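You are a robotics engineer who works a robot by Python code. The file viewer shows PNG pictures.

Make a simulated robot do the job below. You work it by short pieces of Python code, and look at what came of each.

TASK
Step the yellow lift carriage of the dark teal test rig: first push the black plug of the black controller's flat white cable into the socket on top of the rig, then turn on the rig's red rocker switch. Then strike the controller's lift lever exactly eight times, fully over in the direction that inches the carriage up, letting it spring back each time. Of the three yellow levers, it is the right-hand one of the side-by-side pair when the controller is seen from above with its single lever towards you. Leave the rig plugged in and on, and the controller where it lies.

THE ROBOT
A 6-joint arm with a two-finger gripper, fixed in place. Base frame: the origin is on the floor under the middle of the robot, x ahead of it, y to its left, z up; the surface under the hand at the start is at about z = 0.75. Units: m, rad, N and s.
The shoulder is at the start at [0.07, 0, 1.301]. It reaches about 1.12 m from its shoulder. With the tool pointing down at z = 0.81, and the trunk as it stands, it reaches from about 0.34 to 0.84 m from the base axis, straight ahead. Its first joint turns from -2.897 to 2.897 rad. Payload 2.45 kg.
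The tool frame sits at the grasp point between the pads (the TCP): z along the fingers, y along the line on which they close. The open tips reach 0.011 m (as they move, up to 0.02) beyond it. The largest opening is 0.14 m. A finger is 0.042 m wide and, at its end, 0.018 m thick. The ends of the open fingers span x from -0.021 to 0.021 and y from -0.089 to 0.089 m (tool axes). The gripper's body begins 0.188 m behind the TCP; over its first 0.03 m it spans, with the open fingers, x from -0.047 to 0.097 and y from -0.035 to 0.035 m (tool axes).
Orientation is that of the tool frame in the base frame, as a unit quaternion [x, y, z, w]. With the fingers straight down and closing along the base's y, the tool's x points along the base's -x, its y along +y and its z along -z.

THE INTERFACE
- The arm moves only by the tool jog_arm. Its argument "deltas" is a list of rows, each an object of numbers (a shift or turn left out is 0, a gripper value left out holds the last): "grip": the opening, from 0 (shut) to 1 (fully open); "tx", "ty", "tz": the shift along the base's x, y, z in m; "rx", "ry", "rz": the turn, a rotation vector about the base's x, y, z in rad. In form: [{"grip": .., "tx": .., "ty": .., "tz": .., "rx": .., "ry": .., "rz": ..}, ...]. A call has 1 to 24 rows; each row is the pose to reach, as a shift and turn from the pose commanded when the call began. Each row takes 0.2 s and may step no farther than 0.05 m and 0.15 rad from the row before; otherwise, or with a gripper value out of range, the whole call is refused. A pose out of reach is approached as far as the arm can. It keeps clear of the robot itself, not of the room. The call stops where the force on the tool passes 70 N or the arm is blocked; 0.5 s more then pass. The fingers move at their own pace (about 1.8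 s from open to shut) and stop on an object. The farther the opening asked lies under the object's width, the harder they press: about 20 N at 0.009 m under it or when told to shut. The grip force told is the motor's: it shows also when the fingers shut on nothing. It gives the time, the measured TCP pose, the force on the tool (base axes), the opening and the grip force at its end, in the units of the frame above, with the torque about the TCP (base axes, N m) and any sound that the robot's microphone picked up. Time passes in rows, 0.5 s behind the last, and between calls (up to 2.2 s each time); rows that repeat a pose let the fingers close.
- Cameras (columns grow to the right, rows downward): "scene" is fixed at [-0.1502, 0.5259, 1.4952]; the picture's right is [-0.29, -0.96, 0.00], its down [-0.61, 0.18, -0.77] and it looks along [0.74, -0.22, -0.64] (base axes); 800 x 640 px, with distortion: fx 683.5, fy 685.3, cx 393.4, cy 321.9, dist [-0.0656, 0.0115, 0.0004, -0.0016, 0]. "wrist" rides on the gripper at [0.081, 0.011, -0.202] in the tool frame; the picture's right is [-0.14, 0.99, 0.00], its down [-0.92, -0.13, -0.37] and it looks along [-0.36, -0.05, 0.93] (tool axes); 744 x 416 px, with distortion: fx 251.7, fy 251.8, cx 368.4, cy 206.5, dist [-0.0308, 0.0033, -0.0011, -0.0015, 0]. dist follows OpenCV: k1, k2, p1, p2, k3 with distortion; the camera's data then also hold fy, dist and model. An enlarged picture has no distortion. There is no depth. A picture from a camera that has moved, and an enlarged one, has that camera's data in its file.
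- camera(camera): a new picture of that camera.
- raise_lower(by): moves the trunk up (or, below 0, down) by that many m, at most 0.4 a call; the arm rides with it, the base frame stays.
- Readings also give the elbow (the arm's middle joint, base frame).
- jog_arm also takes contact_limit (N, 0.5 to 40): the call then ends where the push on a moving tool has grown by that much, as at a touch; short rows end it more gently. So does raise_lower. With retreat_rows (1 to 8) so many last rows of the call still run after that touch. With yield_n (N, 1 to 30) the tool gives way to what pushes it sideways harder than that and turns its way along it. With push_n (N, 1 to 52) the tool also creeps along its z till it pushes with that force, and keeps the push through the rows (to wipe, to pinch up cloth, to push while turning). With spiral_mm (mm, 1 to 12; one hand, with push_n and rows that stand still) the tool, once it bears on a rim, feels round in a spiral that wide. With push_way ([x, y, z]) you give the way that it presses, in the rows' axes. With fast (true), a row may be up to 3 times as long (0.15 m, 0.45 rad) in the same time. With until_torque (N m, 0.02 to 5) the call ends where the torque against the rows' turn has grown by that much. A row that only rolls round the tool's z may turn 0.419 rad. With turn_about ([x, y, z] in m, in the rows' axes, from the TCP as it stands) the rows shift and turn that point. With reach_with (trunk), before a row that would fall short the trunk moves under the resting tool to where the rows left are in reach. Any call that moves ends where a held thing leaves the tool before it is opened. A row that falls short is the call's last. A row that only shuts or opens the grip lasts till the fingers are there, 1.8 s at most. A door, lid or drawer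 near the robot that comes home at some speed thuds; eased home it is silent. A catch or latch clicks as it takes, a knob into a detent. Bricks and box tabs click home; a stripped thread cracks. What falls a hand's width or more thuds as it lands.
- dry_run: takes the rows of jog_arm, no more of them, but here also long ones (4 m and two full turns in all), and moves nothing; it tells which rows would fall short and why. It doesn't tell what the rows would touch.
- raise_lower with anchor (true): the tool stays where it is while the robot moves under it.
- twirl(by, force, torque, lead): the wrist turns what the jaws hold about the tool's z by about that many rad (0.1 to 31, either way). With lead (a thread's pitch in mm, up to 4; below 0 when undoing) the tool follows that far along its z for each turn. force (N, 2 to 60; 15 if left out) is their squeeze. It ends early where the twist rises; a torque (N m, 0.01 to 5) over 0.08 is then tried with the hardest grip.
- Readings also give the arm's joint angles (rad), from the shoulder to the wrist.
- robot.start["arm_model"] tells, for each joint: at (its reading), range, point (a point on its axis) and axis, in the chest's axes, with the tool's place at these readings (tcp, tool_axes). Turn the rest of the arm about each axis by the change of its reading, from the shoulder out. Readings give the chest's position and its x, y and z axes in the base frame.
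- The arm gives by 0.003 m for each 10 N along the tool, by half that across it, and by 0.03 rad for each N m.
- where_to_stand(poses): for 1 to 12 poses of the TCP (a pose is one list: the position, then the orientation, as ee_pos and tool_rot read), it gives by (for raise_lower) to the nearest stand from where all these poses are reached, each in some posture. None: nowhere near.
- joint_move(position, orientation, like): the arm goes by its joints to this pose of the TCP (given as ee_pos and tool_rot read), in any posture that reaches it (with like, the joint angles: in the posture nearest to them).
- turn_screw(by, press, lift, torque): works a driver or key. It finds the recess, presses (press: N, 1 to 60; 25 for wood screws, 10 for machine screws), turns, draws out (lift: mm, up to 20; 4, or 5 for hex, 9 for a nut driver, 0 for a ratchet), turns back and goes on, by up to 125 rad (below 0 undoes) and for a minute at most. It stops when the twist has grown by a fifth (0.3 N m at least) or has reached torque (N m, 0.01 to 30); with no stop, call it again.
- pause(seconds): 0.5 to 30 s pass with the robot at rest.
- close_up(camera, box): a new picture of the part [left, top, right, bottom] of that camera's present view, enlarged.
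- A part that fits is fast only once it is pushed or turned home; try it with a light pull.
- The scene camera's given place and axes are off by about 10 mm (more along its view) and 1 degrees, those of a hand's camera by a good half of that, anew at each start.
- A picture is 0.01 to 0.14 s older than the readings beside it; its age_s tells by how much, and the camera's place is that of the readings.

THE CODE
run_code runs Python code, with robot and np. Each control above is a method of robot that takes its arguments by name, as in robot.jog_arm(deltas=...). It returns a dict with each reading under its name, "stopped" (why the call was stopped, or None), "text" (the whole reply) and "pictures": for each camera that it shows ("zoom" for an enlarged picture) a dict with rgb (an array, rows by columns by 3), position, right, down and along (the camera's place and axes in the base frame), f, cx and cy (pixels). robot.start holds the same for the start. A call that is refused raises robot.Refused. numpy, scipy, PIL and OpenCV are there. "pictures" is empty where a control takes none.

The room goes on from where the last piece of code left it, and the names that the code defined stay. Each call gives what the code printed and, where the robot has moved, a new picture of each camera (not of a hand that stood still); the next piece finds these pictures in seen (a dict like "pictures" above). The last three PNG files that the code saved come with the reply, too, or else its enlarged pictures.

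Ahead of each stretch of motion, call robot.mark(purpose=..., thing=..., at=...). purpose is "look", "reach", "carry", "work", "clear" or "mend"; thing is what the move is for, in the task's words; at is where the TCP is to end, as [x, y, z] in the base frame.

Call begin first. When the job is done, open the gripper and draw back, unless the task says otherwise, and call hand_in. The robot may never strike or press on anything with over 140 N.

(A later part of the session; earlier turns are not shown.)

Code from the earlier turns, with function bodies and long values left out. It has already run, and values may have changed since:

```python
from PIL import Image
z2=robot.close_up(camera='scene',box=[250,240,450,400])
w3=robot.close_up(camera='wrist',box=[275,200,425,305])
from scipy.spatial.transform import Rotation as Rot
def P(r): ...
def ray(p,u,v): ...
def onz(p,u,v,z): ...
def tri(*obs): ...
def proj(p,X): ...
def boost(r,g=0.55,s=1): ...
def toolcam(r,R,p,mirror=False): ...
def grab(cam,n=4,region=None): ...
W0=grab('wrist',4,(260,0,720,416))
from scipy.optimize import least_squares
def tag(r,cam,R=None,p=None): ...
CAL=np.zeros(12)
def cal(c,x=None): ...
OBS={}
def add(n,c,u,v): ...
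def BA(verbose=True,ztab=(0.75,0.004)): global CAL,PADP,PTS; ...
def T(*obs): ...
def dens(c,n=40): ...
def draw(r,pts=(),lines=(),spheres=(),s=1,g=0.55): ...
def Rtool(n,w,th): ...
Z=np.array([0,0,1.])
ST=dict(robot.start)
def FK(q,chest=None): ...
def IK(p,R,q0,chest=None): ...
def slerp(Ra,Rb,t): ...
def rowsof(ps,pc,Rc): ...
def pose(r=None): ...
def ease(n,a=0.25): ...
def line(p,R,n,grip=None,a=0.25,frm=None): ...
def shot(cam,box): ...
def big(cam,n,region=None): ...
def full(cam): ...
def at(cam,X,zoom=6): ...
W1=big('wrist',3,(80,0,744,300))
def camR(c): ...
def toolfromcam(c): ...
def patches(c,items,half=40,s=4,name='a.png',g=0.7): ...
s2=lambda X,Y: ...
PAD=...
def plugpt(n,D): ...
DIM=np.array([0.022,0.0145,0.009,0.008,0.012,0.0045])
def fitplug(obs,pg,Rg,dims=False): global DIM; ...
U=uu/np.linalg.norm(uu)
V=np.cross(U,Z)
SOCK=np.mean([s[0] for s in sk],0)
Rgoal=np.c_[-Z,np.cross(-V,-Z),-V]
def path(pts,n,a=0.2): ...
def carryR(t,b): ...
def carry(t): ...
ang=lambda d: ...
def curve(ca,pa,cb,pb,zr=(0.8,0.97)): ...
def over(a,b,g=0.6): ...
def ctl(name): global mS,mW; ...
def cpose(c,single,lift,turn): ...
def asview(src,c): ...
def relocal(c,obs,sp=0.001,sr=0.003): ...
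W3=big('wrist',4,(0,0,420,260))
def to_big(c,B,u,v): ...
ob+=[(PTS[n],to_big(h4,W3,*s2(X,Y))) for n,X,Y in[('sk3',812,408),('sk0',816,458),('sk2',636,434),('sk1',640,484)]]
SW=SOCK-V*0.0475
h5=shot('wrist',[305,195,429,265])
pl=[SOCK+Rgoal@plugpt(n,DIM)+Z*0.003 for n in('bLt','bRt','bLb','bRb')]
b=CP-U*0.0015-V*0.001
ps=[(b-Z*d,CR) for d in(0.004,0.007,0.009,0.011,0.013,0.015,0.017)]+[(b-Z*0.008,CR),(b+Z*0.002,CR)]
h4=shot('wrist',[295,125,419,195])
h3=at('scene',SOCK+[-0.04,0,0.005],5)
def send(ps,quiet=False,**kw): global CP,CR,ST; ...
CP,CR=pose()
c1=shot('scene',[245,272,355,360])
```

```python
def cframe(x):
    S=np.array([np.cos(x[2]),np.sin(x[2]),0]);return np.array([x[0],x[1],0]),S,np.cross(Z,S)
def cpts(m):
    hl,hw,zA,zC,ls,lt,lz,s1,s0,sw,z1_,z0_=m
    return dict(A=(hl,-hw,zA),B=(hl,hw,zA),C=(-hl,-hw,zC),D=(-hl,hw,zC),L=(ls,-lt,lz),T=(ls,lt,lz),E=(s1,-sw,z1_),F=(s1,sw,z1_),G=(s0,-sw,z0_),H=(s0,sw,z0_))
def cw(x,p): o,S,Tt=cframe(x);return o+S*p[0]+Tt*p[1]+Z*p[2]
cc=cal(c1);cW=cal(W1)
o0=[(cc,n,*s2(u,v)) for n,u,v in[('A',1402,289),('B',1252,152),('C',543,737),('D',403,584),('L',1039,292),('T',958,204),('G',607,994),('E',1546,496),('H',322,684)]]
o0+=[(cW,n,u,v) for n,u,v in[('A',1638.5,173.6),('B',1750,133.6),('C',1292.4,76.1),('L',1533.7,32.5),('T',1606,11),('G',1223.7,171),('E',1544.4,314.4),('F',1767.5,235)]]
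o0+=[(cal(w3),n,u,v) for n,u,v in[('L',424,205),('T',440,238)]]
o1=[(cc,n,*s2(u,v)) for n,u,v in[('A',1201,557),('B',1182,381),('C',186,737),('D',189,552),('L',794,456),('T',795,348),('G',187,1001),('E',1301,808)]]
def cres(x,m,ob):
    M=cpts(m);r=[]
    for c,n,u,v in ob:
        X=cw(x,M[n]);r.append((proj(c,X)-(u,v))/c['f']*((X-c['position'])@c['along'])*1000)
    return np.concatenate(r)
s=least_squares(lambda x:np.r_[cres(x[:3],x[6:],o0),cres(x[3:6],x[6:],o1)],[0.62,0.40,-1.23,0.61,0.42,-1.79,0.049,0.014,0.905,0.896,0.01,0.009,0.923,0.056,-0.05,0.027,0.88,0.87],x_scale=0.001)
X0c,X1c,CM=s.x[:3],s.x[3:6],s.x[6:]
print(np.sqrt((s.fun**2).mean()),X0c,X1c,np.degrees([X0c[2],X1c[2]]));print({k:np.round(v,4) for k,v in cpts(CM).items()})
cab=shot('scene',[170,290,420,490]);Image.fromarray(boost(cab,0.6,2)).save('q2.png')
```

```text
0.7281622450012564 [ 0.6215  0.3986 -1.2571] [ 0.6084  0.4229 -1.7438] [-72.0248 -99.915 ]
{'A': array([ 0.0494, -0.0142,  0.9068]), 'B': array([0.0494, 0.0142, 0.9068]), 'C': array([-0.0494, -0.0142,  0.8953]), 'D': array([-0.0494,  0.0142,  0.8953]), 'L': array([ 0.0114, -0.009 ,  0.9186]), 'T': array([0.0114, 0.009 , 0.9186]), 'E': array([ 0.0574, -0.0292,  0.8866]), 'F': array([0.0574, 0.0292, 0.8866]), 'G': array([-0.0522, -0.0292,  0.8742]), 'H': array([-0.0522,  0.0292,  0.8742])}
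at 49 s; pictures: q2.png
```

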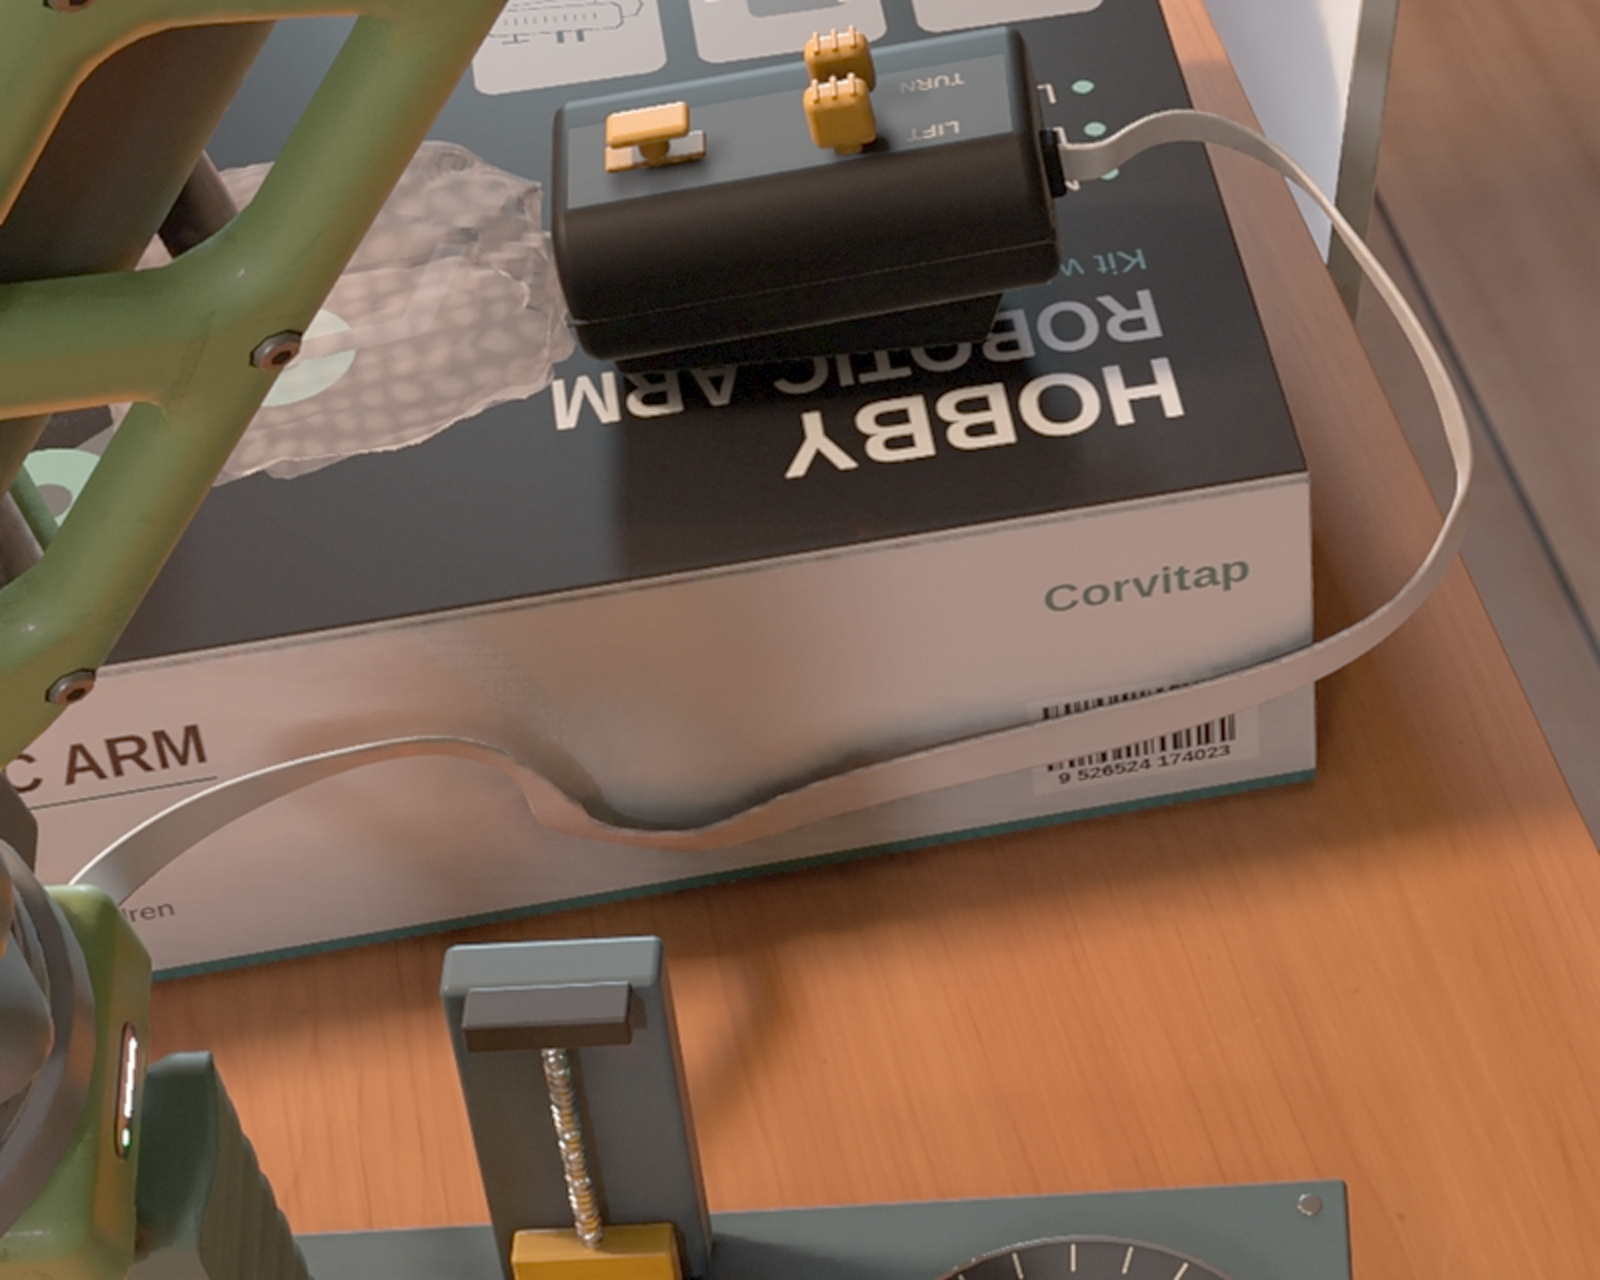

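```python
def Rdown(x): x=np.array(x,float);return np.c_[x,np.cross(-Z,x),-Z]
o1_,S1,T1=cframe(X1c);o0_,S0v,T0=cframe(X0c)
Gc=o1_+Z*0.887
pts,ts=path([CP,CP+[0.004,-0.002,0.06],[0.40,0.565,0.96],[0.52,0.485,0.995],Gc+Z*0.075],22,0.2)
Rs=[slerp(CR,Rdown(S1),(lambda u:0.6*u+0.4*u*u*(3-2*u))(np.clip((t-0.1)/0.88,0,1))) for t in ts]
ps=[(p,R,0.0 if t<0.35 else 0.57) for p,R,t in zip(pts,Rs,ts)]
q=np.array(ST['joint angles']);Q=[q]
for p,R in zip(pts,Rs): q,e=IK(p,R,q);Q.append(q)
Q=np.array(Q);print('min q6',Q[:,5].min().round(2),Q[-1],max(Rot.from_matrix(B@A.T).magnitude() for A,B in zip(Rs[:-1],Rs[1:])))
d=robot.dry_run(deltas=rowsof(ps+[(Gc,Rdown(S1)),(o0_+Z*0.887,Rdown(S0v))],CP,CR))['text'];print(d)
if 'every row' in d:
    robot.mark(purpose='mend',thing='black controller',at=Gc.tolist())
    r=send(ps)
    h4=shot('wrist',[250,150,470,275]);h3=at('scene',SOCK+[-0.02,-0.03,0.02],5)
    M=cpts(CM);Image.fromarray(draw(h4,pts=[cw(X1c,p) for p in M.values()],s=2)).save('r1.png');Image.fromarray(draw(h3,s=2,g=0.7)).save('r2.png')
```

```text
min q6 0.59 [-0.6657  0.9752  0.      1.304   0.0001  0.8623 -0.7322] 0.1289031056224933
every row is in reach
time_s: 54.2
ee_pos: [0.6067, 0.4226, 0.963]
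tool_rot: [-0.644, 0.765, -0.001, 0.0]
ft_force: [0.3, 0.6, 0.7]
ft_torque: [0.03, 0.02, 0.02]
gripper_width: 0.0798
finger_force: 0.0
joint angles: [-0.668, 0.97, 0.0, 1.312, -0.003, 0.86, -0.726]
elbow: [0.3579, 0.2255, 1.5031]
joints allow a turn about the tool's z of: [3.665, -2.269]
trunk travel left (down, up): [-0.111, 0.119]
chest position: [0.04, 0.0, 1.3012]
chest axes: [[1.0, 0.0, -0.0001], [0.0, 1.0, 0.0], [0.0001, 0.0, 1.0]]
stopped: None | err [-0.0017 -0.0003  0.001 ] [-0.0015 -0.0013  0.0017]
at 54 s; pictures: scene, wrist, r1.png, r2.png
```

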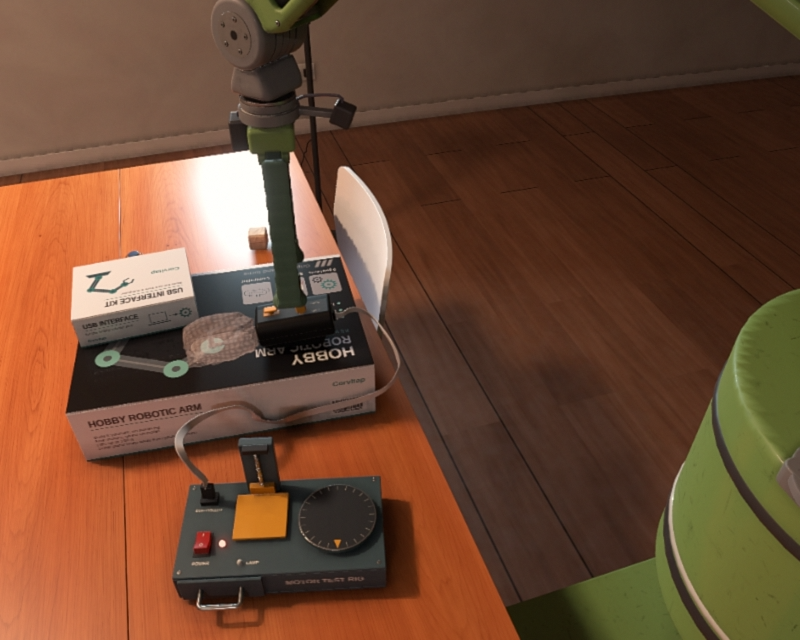

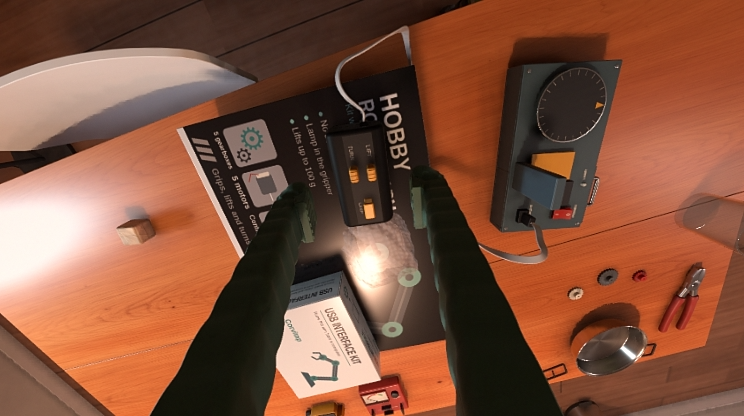

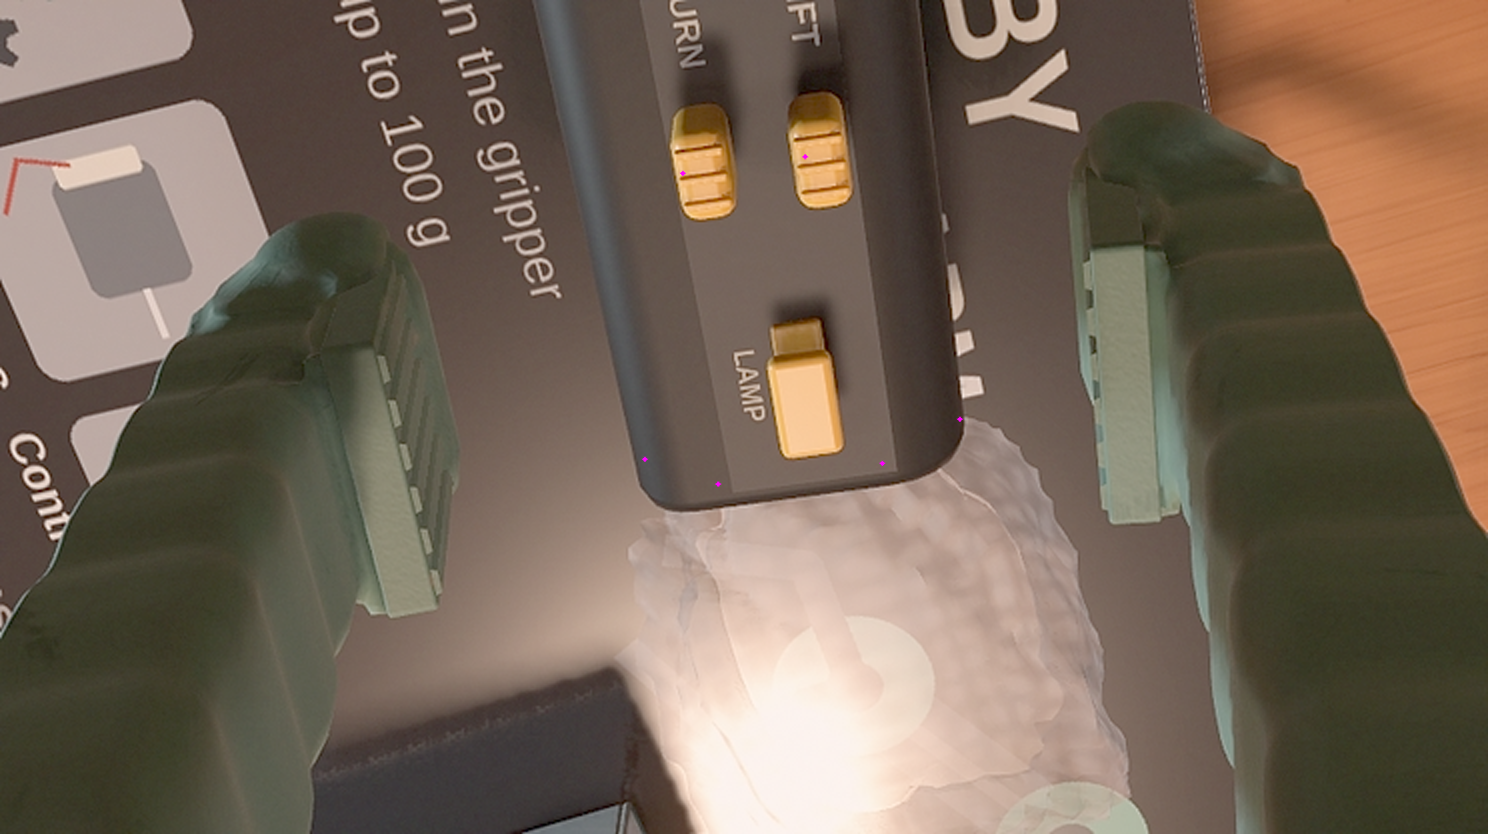

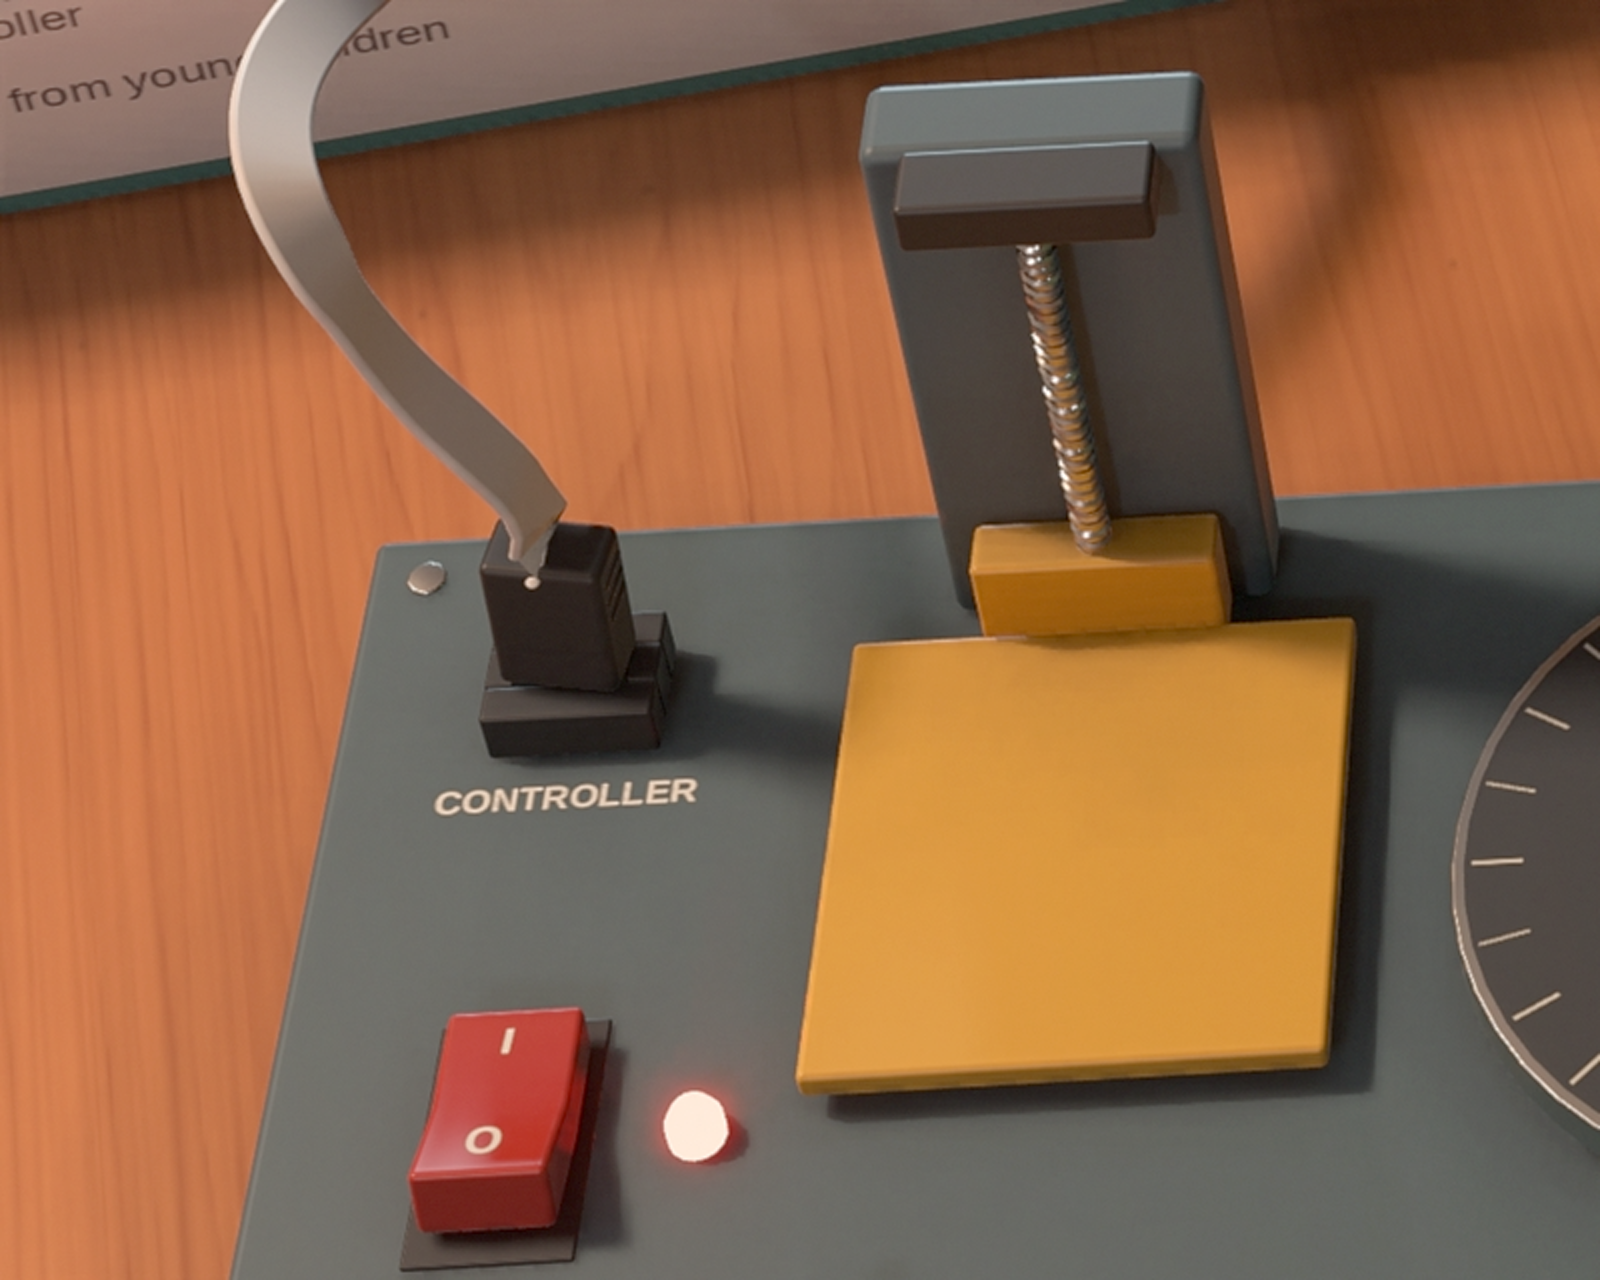

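```python
rig_ref=h3
W4=big('wrist',4,(160,40,640,250));lv=shot('wrist',[300,135,424,205])
back=patches(W4,[(n,proj(cal(W4),PTS[n])) for n in('sc_sock','sc_pow','sc_df','sc_db','bt_fr','bt_gear','bt_br','bt_circ')]+[(n,proj(cal(W4),cw(X1c,cpts(CM)[n]))) for n in 'ABCDLT'],name='p3.png',g=0.5)
Image.fromarray(boost(lv,0.7,2)).save('r3.png')
```

```text
at 54 s; pictures: p3.png, r3.png
```

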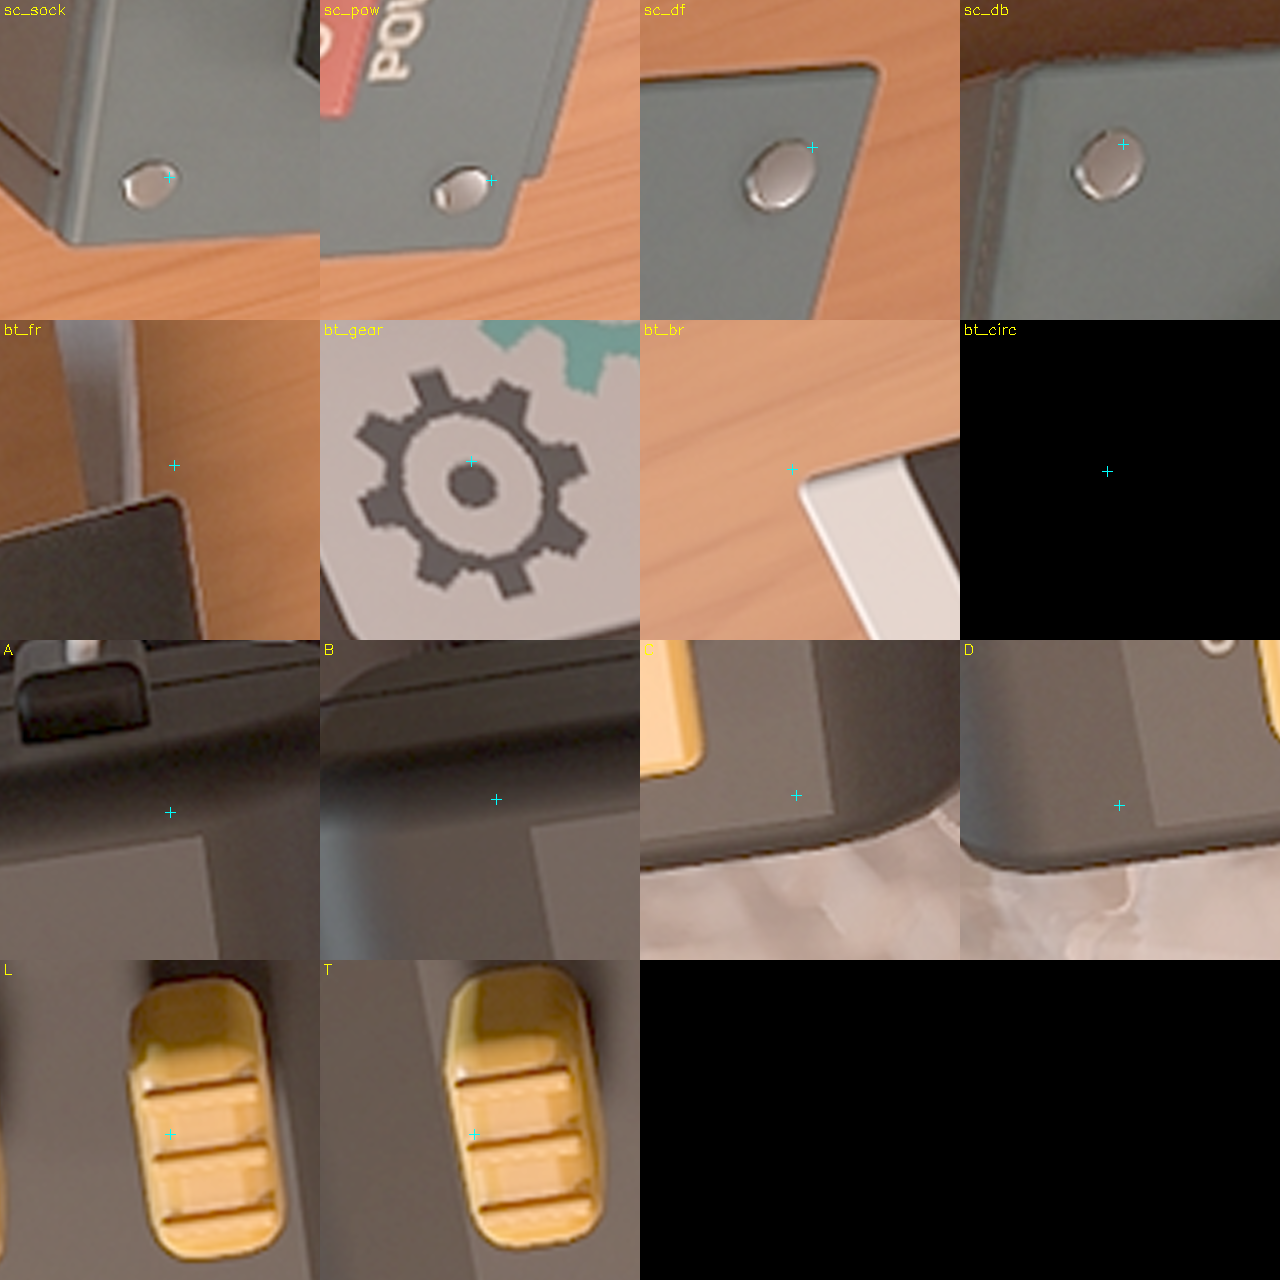

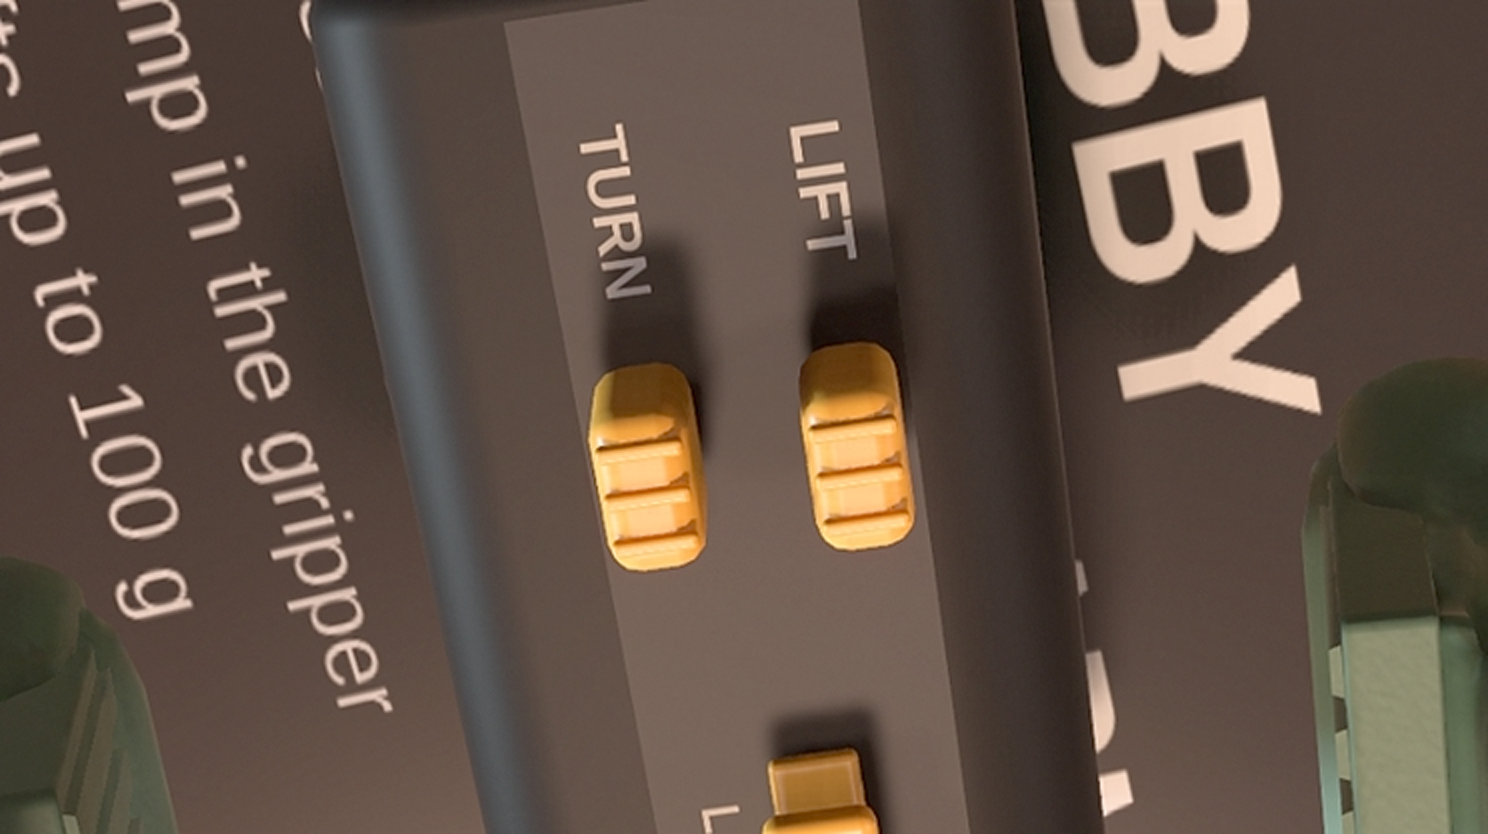

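```python
for n,X,Y in[('sc_sock',151,185),('sc_pow',462,189),('sc_df',782,175),('sc_db',1109,164),('bt_fr',180,495),('bt_gear',472,486),('bt_br',796,485)]: add(n,W4,*back(n,X,Y))
for n,X,Y,u,v in[('A',203,837,1201,557),('B',529,828,1182,381),('C',834,814,186,737),('D',1157,827,189,552),('L',211,1157,794,456),('T',526,1145,795,348)]:
    add('c1'+n,W4,*back(n,X,Y));add('c1'+n,c1,*s2(u,v))
for n,a,b in[('A',(1402,289),(1638.5,173.6)),('B',(1252,152),(1750,133.6)),('C',(543,737),(1292.4,76.1)),('L',(1039,292),(1533.7,32.5)),('T',(958,204),(1606,11))]:
    add('c0'+n,c1,*s2(*a));add('c0'+n,W1,*b)
for n,(X,uv) in zip(('sc_pow','sc_df','sc_db','x_tri','pl_a','pl_b'),ob): add(n,W3,*uv)
NOISE={}
vkey=lambda c:tuple(np.round(c['position'],3))
cal_=cal
def cal(c,x=None,N=None):
    N=NOISE if N is None else N;c0=P(c);c=cal_(c0,x)
    if c0['cam']=='wrist' and vkey(c0) in N:
        n=N[vkey(c0)];dR=Rot.from_rotvec(n[3:]).as_matrix();c['position']=c0['p']+n[:3]+dR@(c['position']-c0['p'])
        for k in('right','down','along'): c[k]=dR@c[k]
    return c
def BA2():
    global CAL,PTS,NOISE,PADP
    names=[n for n in OBS if len(OBS[n])>1];X0=np.array([tri(*[(cal(c),u,v) for c,u,v in OBS[n]])[0] for n in names])
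    keys=sorted({vkey(c) for n in names for c,u,v in OBS[n] if c['cam']=='wrist'});nv=len(keys)
    pk={0:vkey(W0),1:vkey(W0),2:vkey(W1),3:vkey(W1)}
    def res(x,det=False):
        N=dict(zip(keys,x[24:24+6*nv].reshape(-1,6)));pad=x[12:24].reshape(-1,3);X=x[24+6*nv:].reshape(-1,3);cs={}
        def C(c):
            c=P(c)
            if id(c) not in cs: cs[id(c)]=cal(c,x[:12],N)
            return cs[id(c)]
        r=[x[0:3]/0.01,x[3:6]/0.015,x[6:9]/0.006,x[9:12]/0.009]+[n/np.r_[[0.0007]*3,[0.002]*3] for n in N.values()];D=[]
        for n,Xi in zip(names,X):
            for c,u,v in OBS[n]:
                e=(proj(C(c),Xi)-(u,v))/c['f']/(0.0004 if c['cam']=='scene' else 0.001);r.append(e);D.append((n,c['cam'],e))
        for c,u,v,k,sx,sy in PAD:
            c=P(c);n=N[pk[k]];Xw=c['p']+n[:3]+Rot.from_rotvec(n[3:]).as_matrix()@c['R']@(pad[k]*(sx,sy,1))
            e=(proj(C(c),Xw)-(u,v))/c['f']/(0.0005 if c['cam']=='scene' else 0.001);r.append(e);D.append(('pad%d'%k,c['cam'],e))
        for g in('sc','bt','tb','ub','pl'):
            zs=np.array([Xi[2] for n,Xi in zip(names,X) if n.startswith(g+'_')]);r.append((zs-zs.mean())/0.0004)
        return D if det else np.concatenate(r)
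    s=least_squares(res,np.r_[CAL,PADP.ravel(),np.zeros(6*nv),X0.ravel()],loss='soft_l1',f_scale=2,x_scale=0.001)
    CAL=s.x[:12];PADP=s.x[12:24].reshape(-1,3);NOISE=dict(zip(keys,s.x[24:24+6*nv].reshape(-1,6)));PTS.update(zip(names,s.x[24+6*nv:].reshape(-1,3)))
    print('cost',s.cost,len(s.fun)-len(s.x));print(CAL);print(PADP);print(NOISE)
    for n,c,e in res(s.x,True):
        if np.abs(e).max()>2: print('  big',n,c,e)
BA2()
for n in PTS:
    if n[0]=='c' or n in('sc_sock','tb_fr','bt_fr','bt_gear'): print(n,PTS[n])
```

```text
cost 53.90488250002627 158
[-0.0005 -0.0081  0.002  -0.0018 -0.0051 -0.0183 -0.0093  0.0017  0.0129 -0.0095 -0.0047 -0.0025]
[[ 0.016   0.0628 -0.0303]
 [ 0.016   0.0678 -0.0318]
 [ 0.0155  0.0178 -0.0259]
 [ 0.0155  0.0229 -0.026 ]]
{(np.float64(0.229), np.float64(0.61), np.float64(0.984)): array([-0.0004,  0.0004, -0.0013,  0.001 , -0.0005,  0.    ]), (np.float64(0.373), np.float64(0.422), np.float64(1.302)): array([ 0.0013,  0.0001, -0.0001, -0.0004,  0.0033, -0.0017]), (np.float64(0.475), np.float64(0.19), np.float64(1.006)): array([-0.    ,  0.0002,  0.0007, -0.0025, -0.0015,  0.0027]), (np.float64(0.582), np.float64(0.347), np.float64(1.164)): array([-0.0006, -0.0007,  0.0005,  0.0001,  0.0007, -0.0002])}
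  big c0A scene [-0.1316 -3.5885]
  big c0B scene [-0.0163 -2.8397]
sc_sock [0.4231 0.5953 0.7966]
bt_fr [0.5191 0.3307 0.8483]
bt_gear [0.7372 0.362  0.8491]
tb_fr [0.5196 0.3306 0.7504]
c1A [0.5836 0.3782 0.907 ]
c1B [0.6114 0.3735 0.9068]
c1C [0.5997 0.4742 0.8962]
c1D [0.6273 0.4693 0.8966]
c1L [0.5947 0.4141 0.9195]
c1T [0.6113 0.4106 0.9195]
c0A [0.6222 0.3485 0.9063]
c0B [0.6486 0.3573 0.9064]
c0C [0.5909 0.4416 0.895 ]
c0L [0.6146 0.3861 0.9183]
c0T [0.6313 0.3904 0.9186]
at 54 s; pictures: none, as the robot has not moved
```

```python
def plate_pose(Q):
    c=np.mean([Q[k] for k in'ABCD'],0);d=Q['A']+Q['B']-Q['C']-Q['D'];return np.array([c[0],c[1],np.arctan2(d[1],d[0])])
X1c=plate_pose({k:PTS['c1'+k] for k in'ABCD'})
cc=cal(c1)
X0c=plate_pose({k:onz(cc,*s2(u,v),PTS['c1'+k][2]) for k,u,v in[('A',1402,289),('B',1252,152),('C',543,737),('D',403,584)]})
o1_,S1,T1=cframe(X1c);o0_,S0v,T0=cframe(X0c);print(X0c,X1c,np.degrees([X0c[2],X1c[2]]))
CMOD={k:np.array([(PTS['c1'+k]-o1_)@S1,(PTS['c1'+k]-o1_)@T1,PTS['c1'+k][2]]) for k in'ABCDLT'};print(CMOD)
Gc=o1_+Z*0.887
robot.mark(purpose='mend',thing='black controller',at=Gc.tolist())
ps=line(Gc+[0.0008,0,0],Rdown(S1),7,a=0.35);ps=[(p,R,0.57 if i<3 else 0.48) for i,(p,R,g) in enumerate(ps)]
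r=send(ps+[(ps[-1][0],ps[-1][1],0.385)])
h4=shot('wrist',[250,110,470,260]);Image.fromarray(draw(h4,s=2)).save('r4.png')
```

```text
[ 0.6176  0.3998 -1.2585] [ 0.6055  0.4238 -1.7365] [-72.1053 -99.4936]
{'A': array([ 0.0486, -0.0141,  0.907 ]), 'B': array([0.0486, 0.0141, 0.9068]), 'C': array([-0.0487, -0.014 ,  0.8962]), 'D': array([-0.0485,  0.014 ,  0.8966]), 'L': array([ 0.0113, -0.009 ,  0.9195]), 'T': array([0.0121, 0.0079, 0.9195])}
time_s: 56.6
ee_pos: [0.6048, 0.4224, 0.8883]
tool_rot: [-0.646, 0.764, -0.001, -0.002]
ft_force: [0.5, 0.3, 0.7]
ft_torque: [0.0, 0.0, 0.03]
gripper_width: 0.0585
finger_force: 7.0
joint angles: [-0.67, 1.094, 0.0, 1.279, -0.003, 0.773, -0.731]
elbow: [0.3735, 0.2439, 1.4568]
joints allow a turn about the tool's z of: [3.665, -2.269]
trunk travel left (down, up): [-0.111, 0.119]
chest position: [0.0398, 0.0, 1.3012]
chest axes: [[1.0, 0.0, 0.0], [0.0, 1.0, 0.0], [0.0, 0.0, 1.0]]
stopped: None | err [-0.0015 -0.0014  0.0013] [-0.0041  0.0018 -0.0013]
at 57 s; pictures: scene, wrist, r4.png
```

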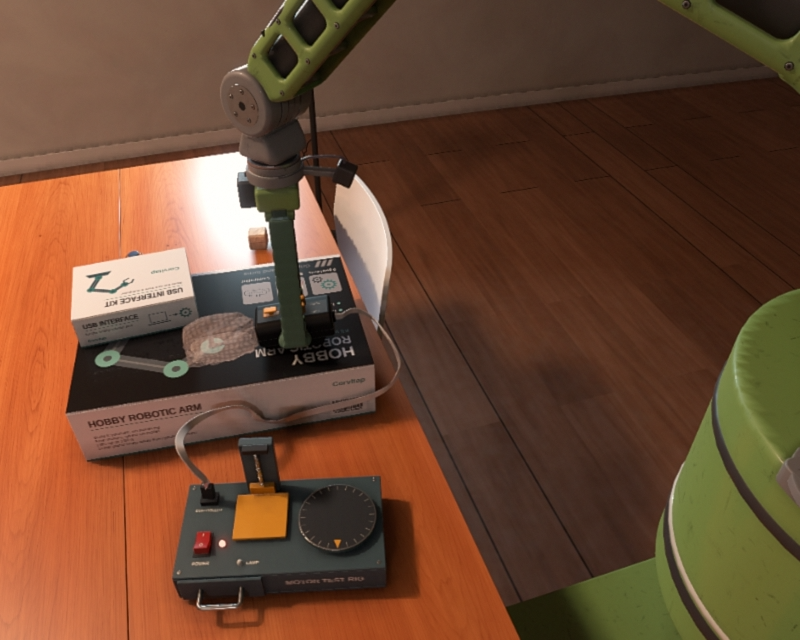

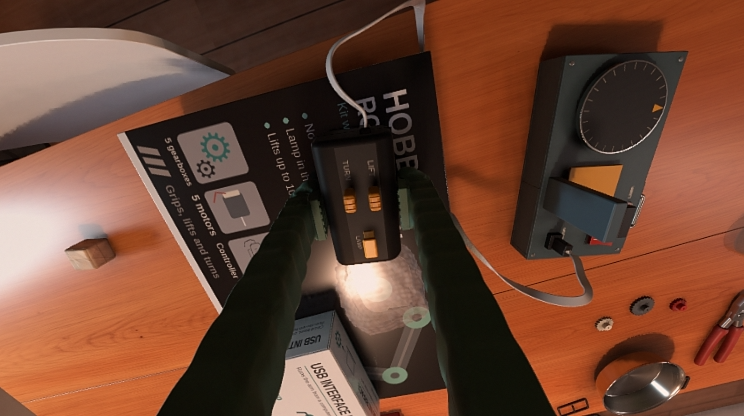

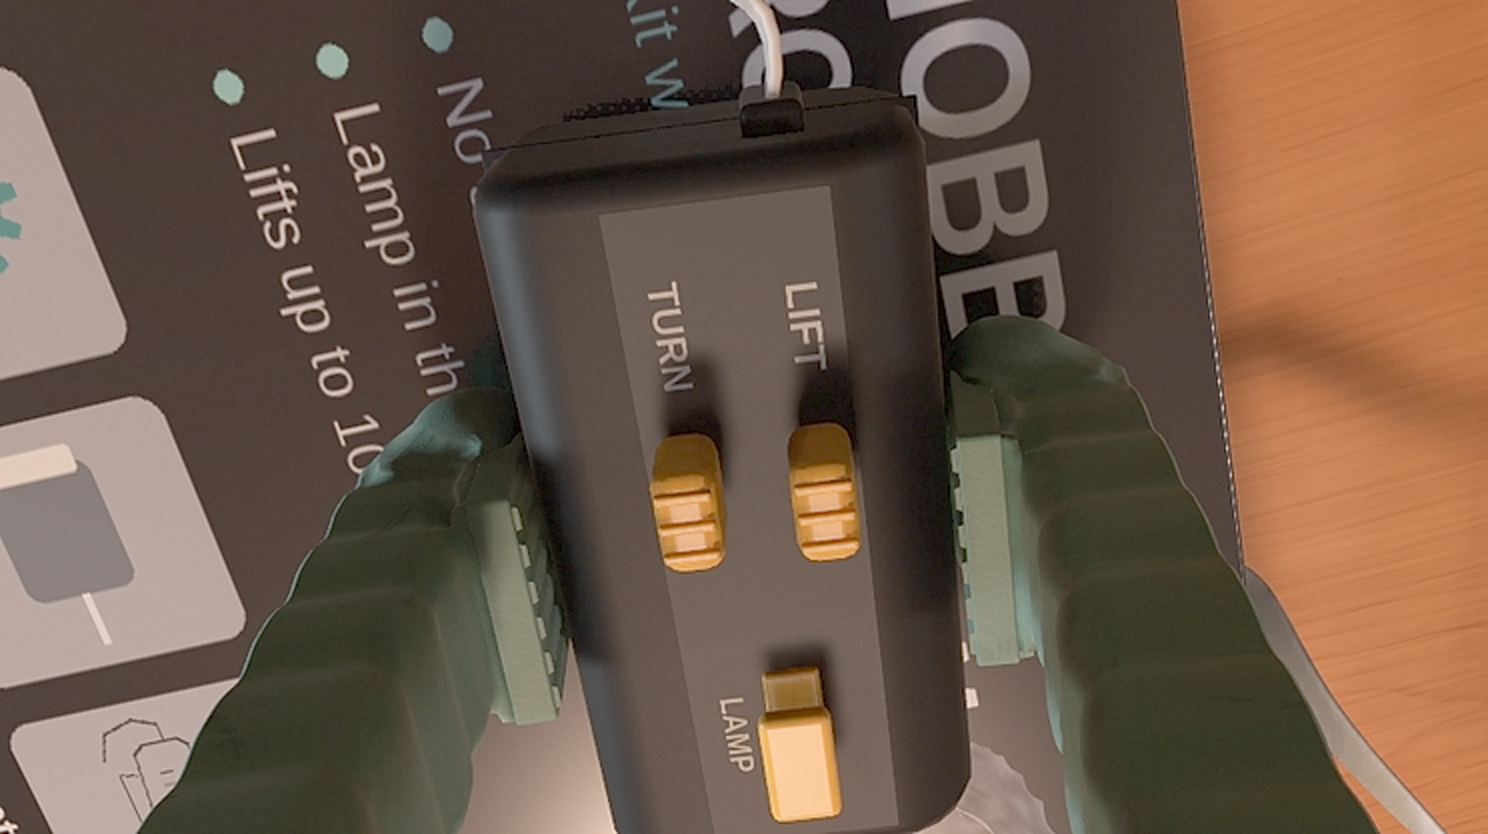

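```python
tg=CP+(o0_-o1_)
robot.mark(purpose='mend',thing='black controller',at=tg.tolist())
r=send(line(tg,Rdown(S0v),10,a=0.25),contact_limit=8)
c2=shot('scene',[245,272,355,360]);h3=at('scene',SOCK+[-0.02,-0.03,0.02],5)
Image.fromarray(np.hstack([over(asview(P(z2),c2),c2),over(rig_ref,h3)])).save('r5.png')
```

```text
time_s: 59.1
ee_pos: [0.6173, 0.3992, 0.8877]
tool_rot: [0.809, -0.587, 0.002, 0.0]
ft_force: [0.1, 0.6, 0.1]
ft_torque: [-0.01, 0.02, -0.03]
gripper_width: 0.0585
finger_force: 6.5
joint angles: [-0.634, 1.08, 0.0, 1.311, -0.005, 0.75, -1.248]
elbow: [0.3808, 0.2269, 1.464]
joints allow a turn about the tool's z of: [4.189, -1.745]
trunk travel left (down, up): [-0.111, 0.119]
chest position: [0.0399, 0.0001, 1.3012]
chest axes: [[1.0, 0.0, -0.0001], [0.0, 1.0, -0.0001], [0.0001, 0.0001, 1.0]]
stopped: None | err [-0.0011 -0.0006  0.0007] [-0.0024 -0.0032  0.0031]
at 59 s; pictures: scene, wrist, r5.png
```

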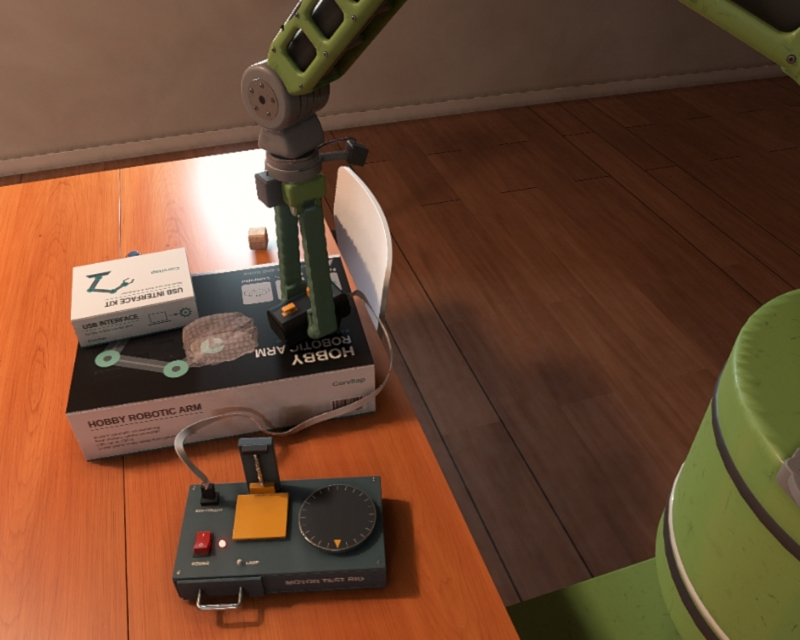

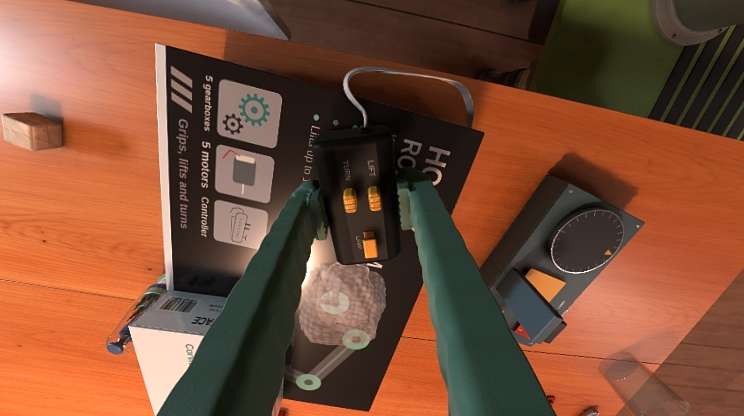

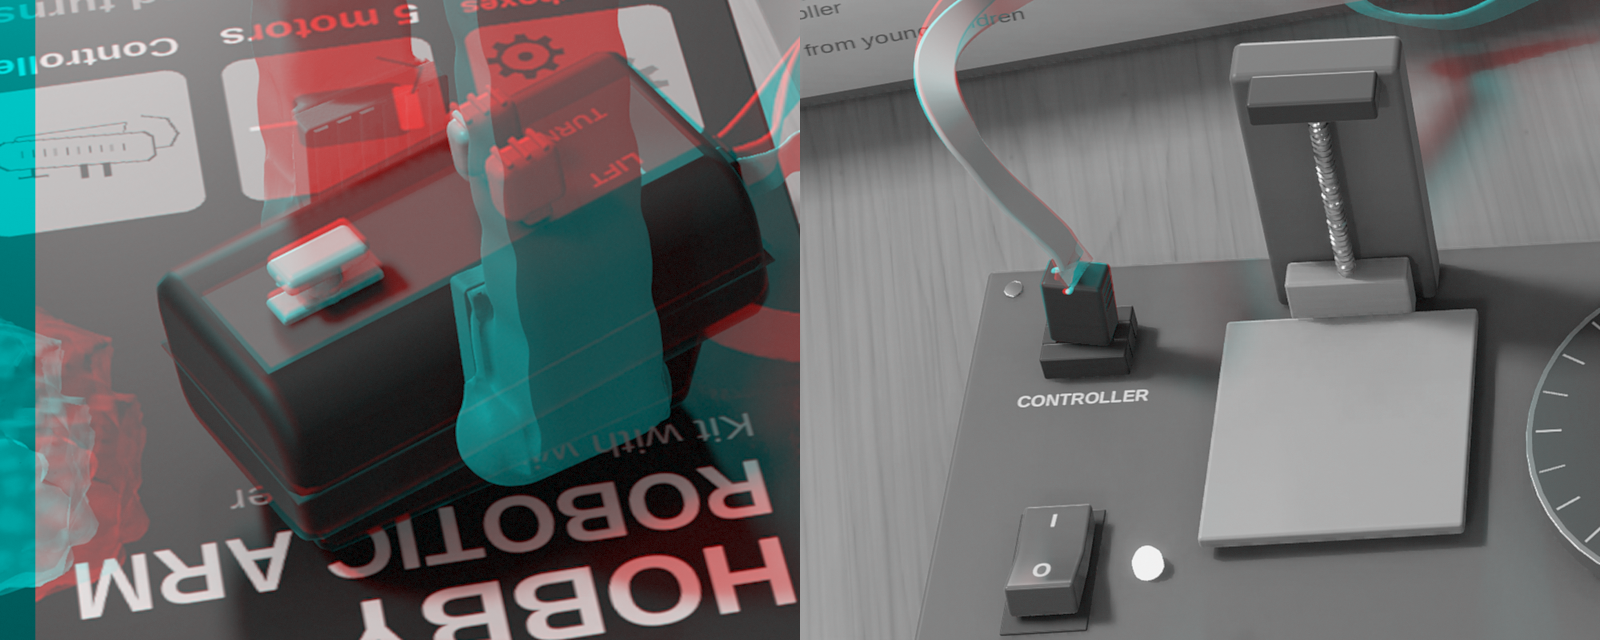

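```python
tl=np.radians(6.2)
def lframe(x):
    o,S,Tt=cframe(x);return o+Z*0.9017,S*np.cos(tl)+Z*np.sin(tl),Tt,Z*np.cos(tl)-S*np.sin(tl)
Xc=X0c.copy();O,Sp,Tp,Np=lframe(Xc)
a_=np.radians(20);xl=Sp*np.cos(a_)-Np*np.sin(a_);zl=-Np*np.cos(a_)-Sp*np.sin(a_);RL=np.c_[xl,np.cross(zl,xl),zl]
GW=0.036;BULB=np.array([0.013,GW/2+0.0095,0.011])
def tcp_for(s,t,n): return O+Sp*s+Tp*t+Np*n-RL@BULB
hov=tcp_for(-0.007,-0.010,0.028);print(hov)
robot.mark(purpose='clear',thing='black controller',at=(CP+Z*0.04).tolist())
r=send([(CP,CR,0.52)],quiet=True);print(r['gripper_width'])
pts,ts=path([CP,CP+Z*0.03,(CP+hov)/2*[1,1,0]+Z*(hov[2]+0.005),hov],10,0.25)
ps=[(p,slerp(CR,RL,np.clip((t-0.2)/0.8,0,1)),0.52 if t<0.68 else GW/0.14) for p,t in zip(pts,ts)]
robot.mark(purpose='reach',thing='lift lever',at=tcp_for(-0.006,-0.010,0.016).tolist())
r=send(ps)
def lever_pics(name,X=None):
    global h3,h4
    h4=shot('wrist',[305,125,465,215]);h3=at('scene',O+Sp*0.005+Np*0.012,7)
    pt,Rt=toolfromcam(h4);sp=[(pt+Rt@BULB,0.008)];pl=[cw(Xc,p) for p in CMOD.values()]
    Image.fromarray(draw(h4,pts=pl,spheres=sp,s=2)).save(name+'w.png');Image.fromarray(draw(h3,pts=pl,spheres=sp,s=2)).save(name+'s.png')
    b=pt+Rt@BULB-O;print('bulb s,t,n',b@Sp,b@Tp,b@Np)
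lever_pics('l1')
```

```text
[0.6282 0.4242 0.9426]
0.0723
time_s: 62.3
ee_pos: [0.6258, 0.4243, 0.9436]
tool_rot: [0.803, -0.585, -0.094, -0.07]
ft_force: [0.0, -0.9, 0.4]
ft_torque: [-0.03, -0.02, -0.02]
gripper_width: 0.0358
finger_force: 0.1
joint angles: [-0.546, 1.005, 0.0, 1.326, 0.328, 0.78, -1.567]
elbow: [0.3893, 0.1926, 1.4897]
joints allow a turn about the tool's z of: [4.538, -1.396]
trunk travel left (down, up): [-0.111, 0.119]
chest position: [0.0396, 0.0002, 1.3012]
chest axes: [[1.0, 0.0, 0.0001], [0.0, 1.0, -0.0001], [-0.0001, 0.0001, 1.0]]
stopped: None | err [-0.0024  0.0001  0.001 ] [-0.005  -0.0042 -0.001 ]
bulb s,t,n -0.006556746642964015 -0.008128803777634296 0.029640287817262467
at 62 s; pictures: scene, wrist, l1w.png, l1s.png
```

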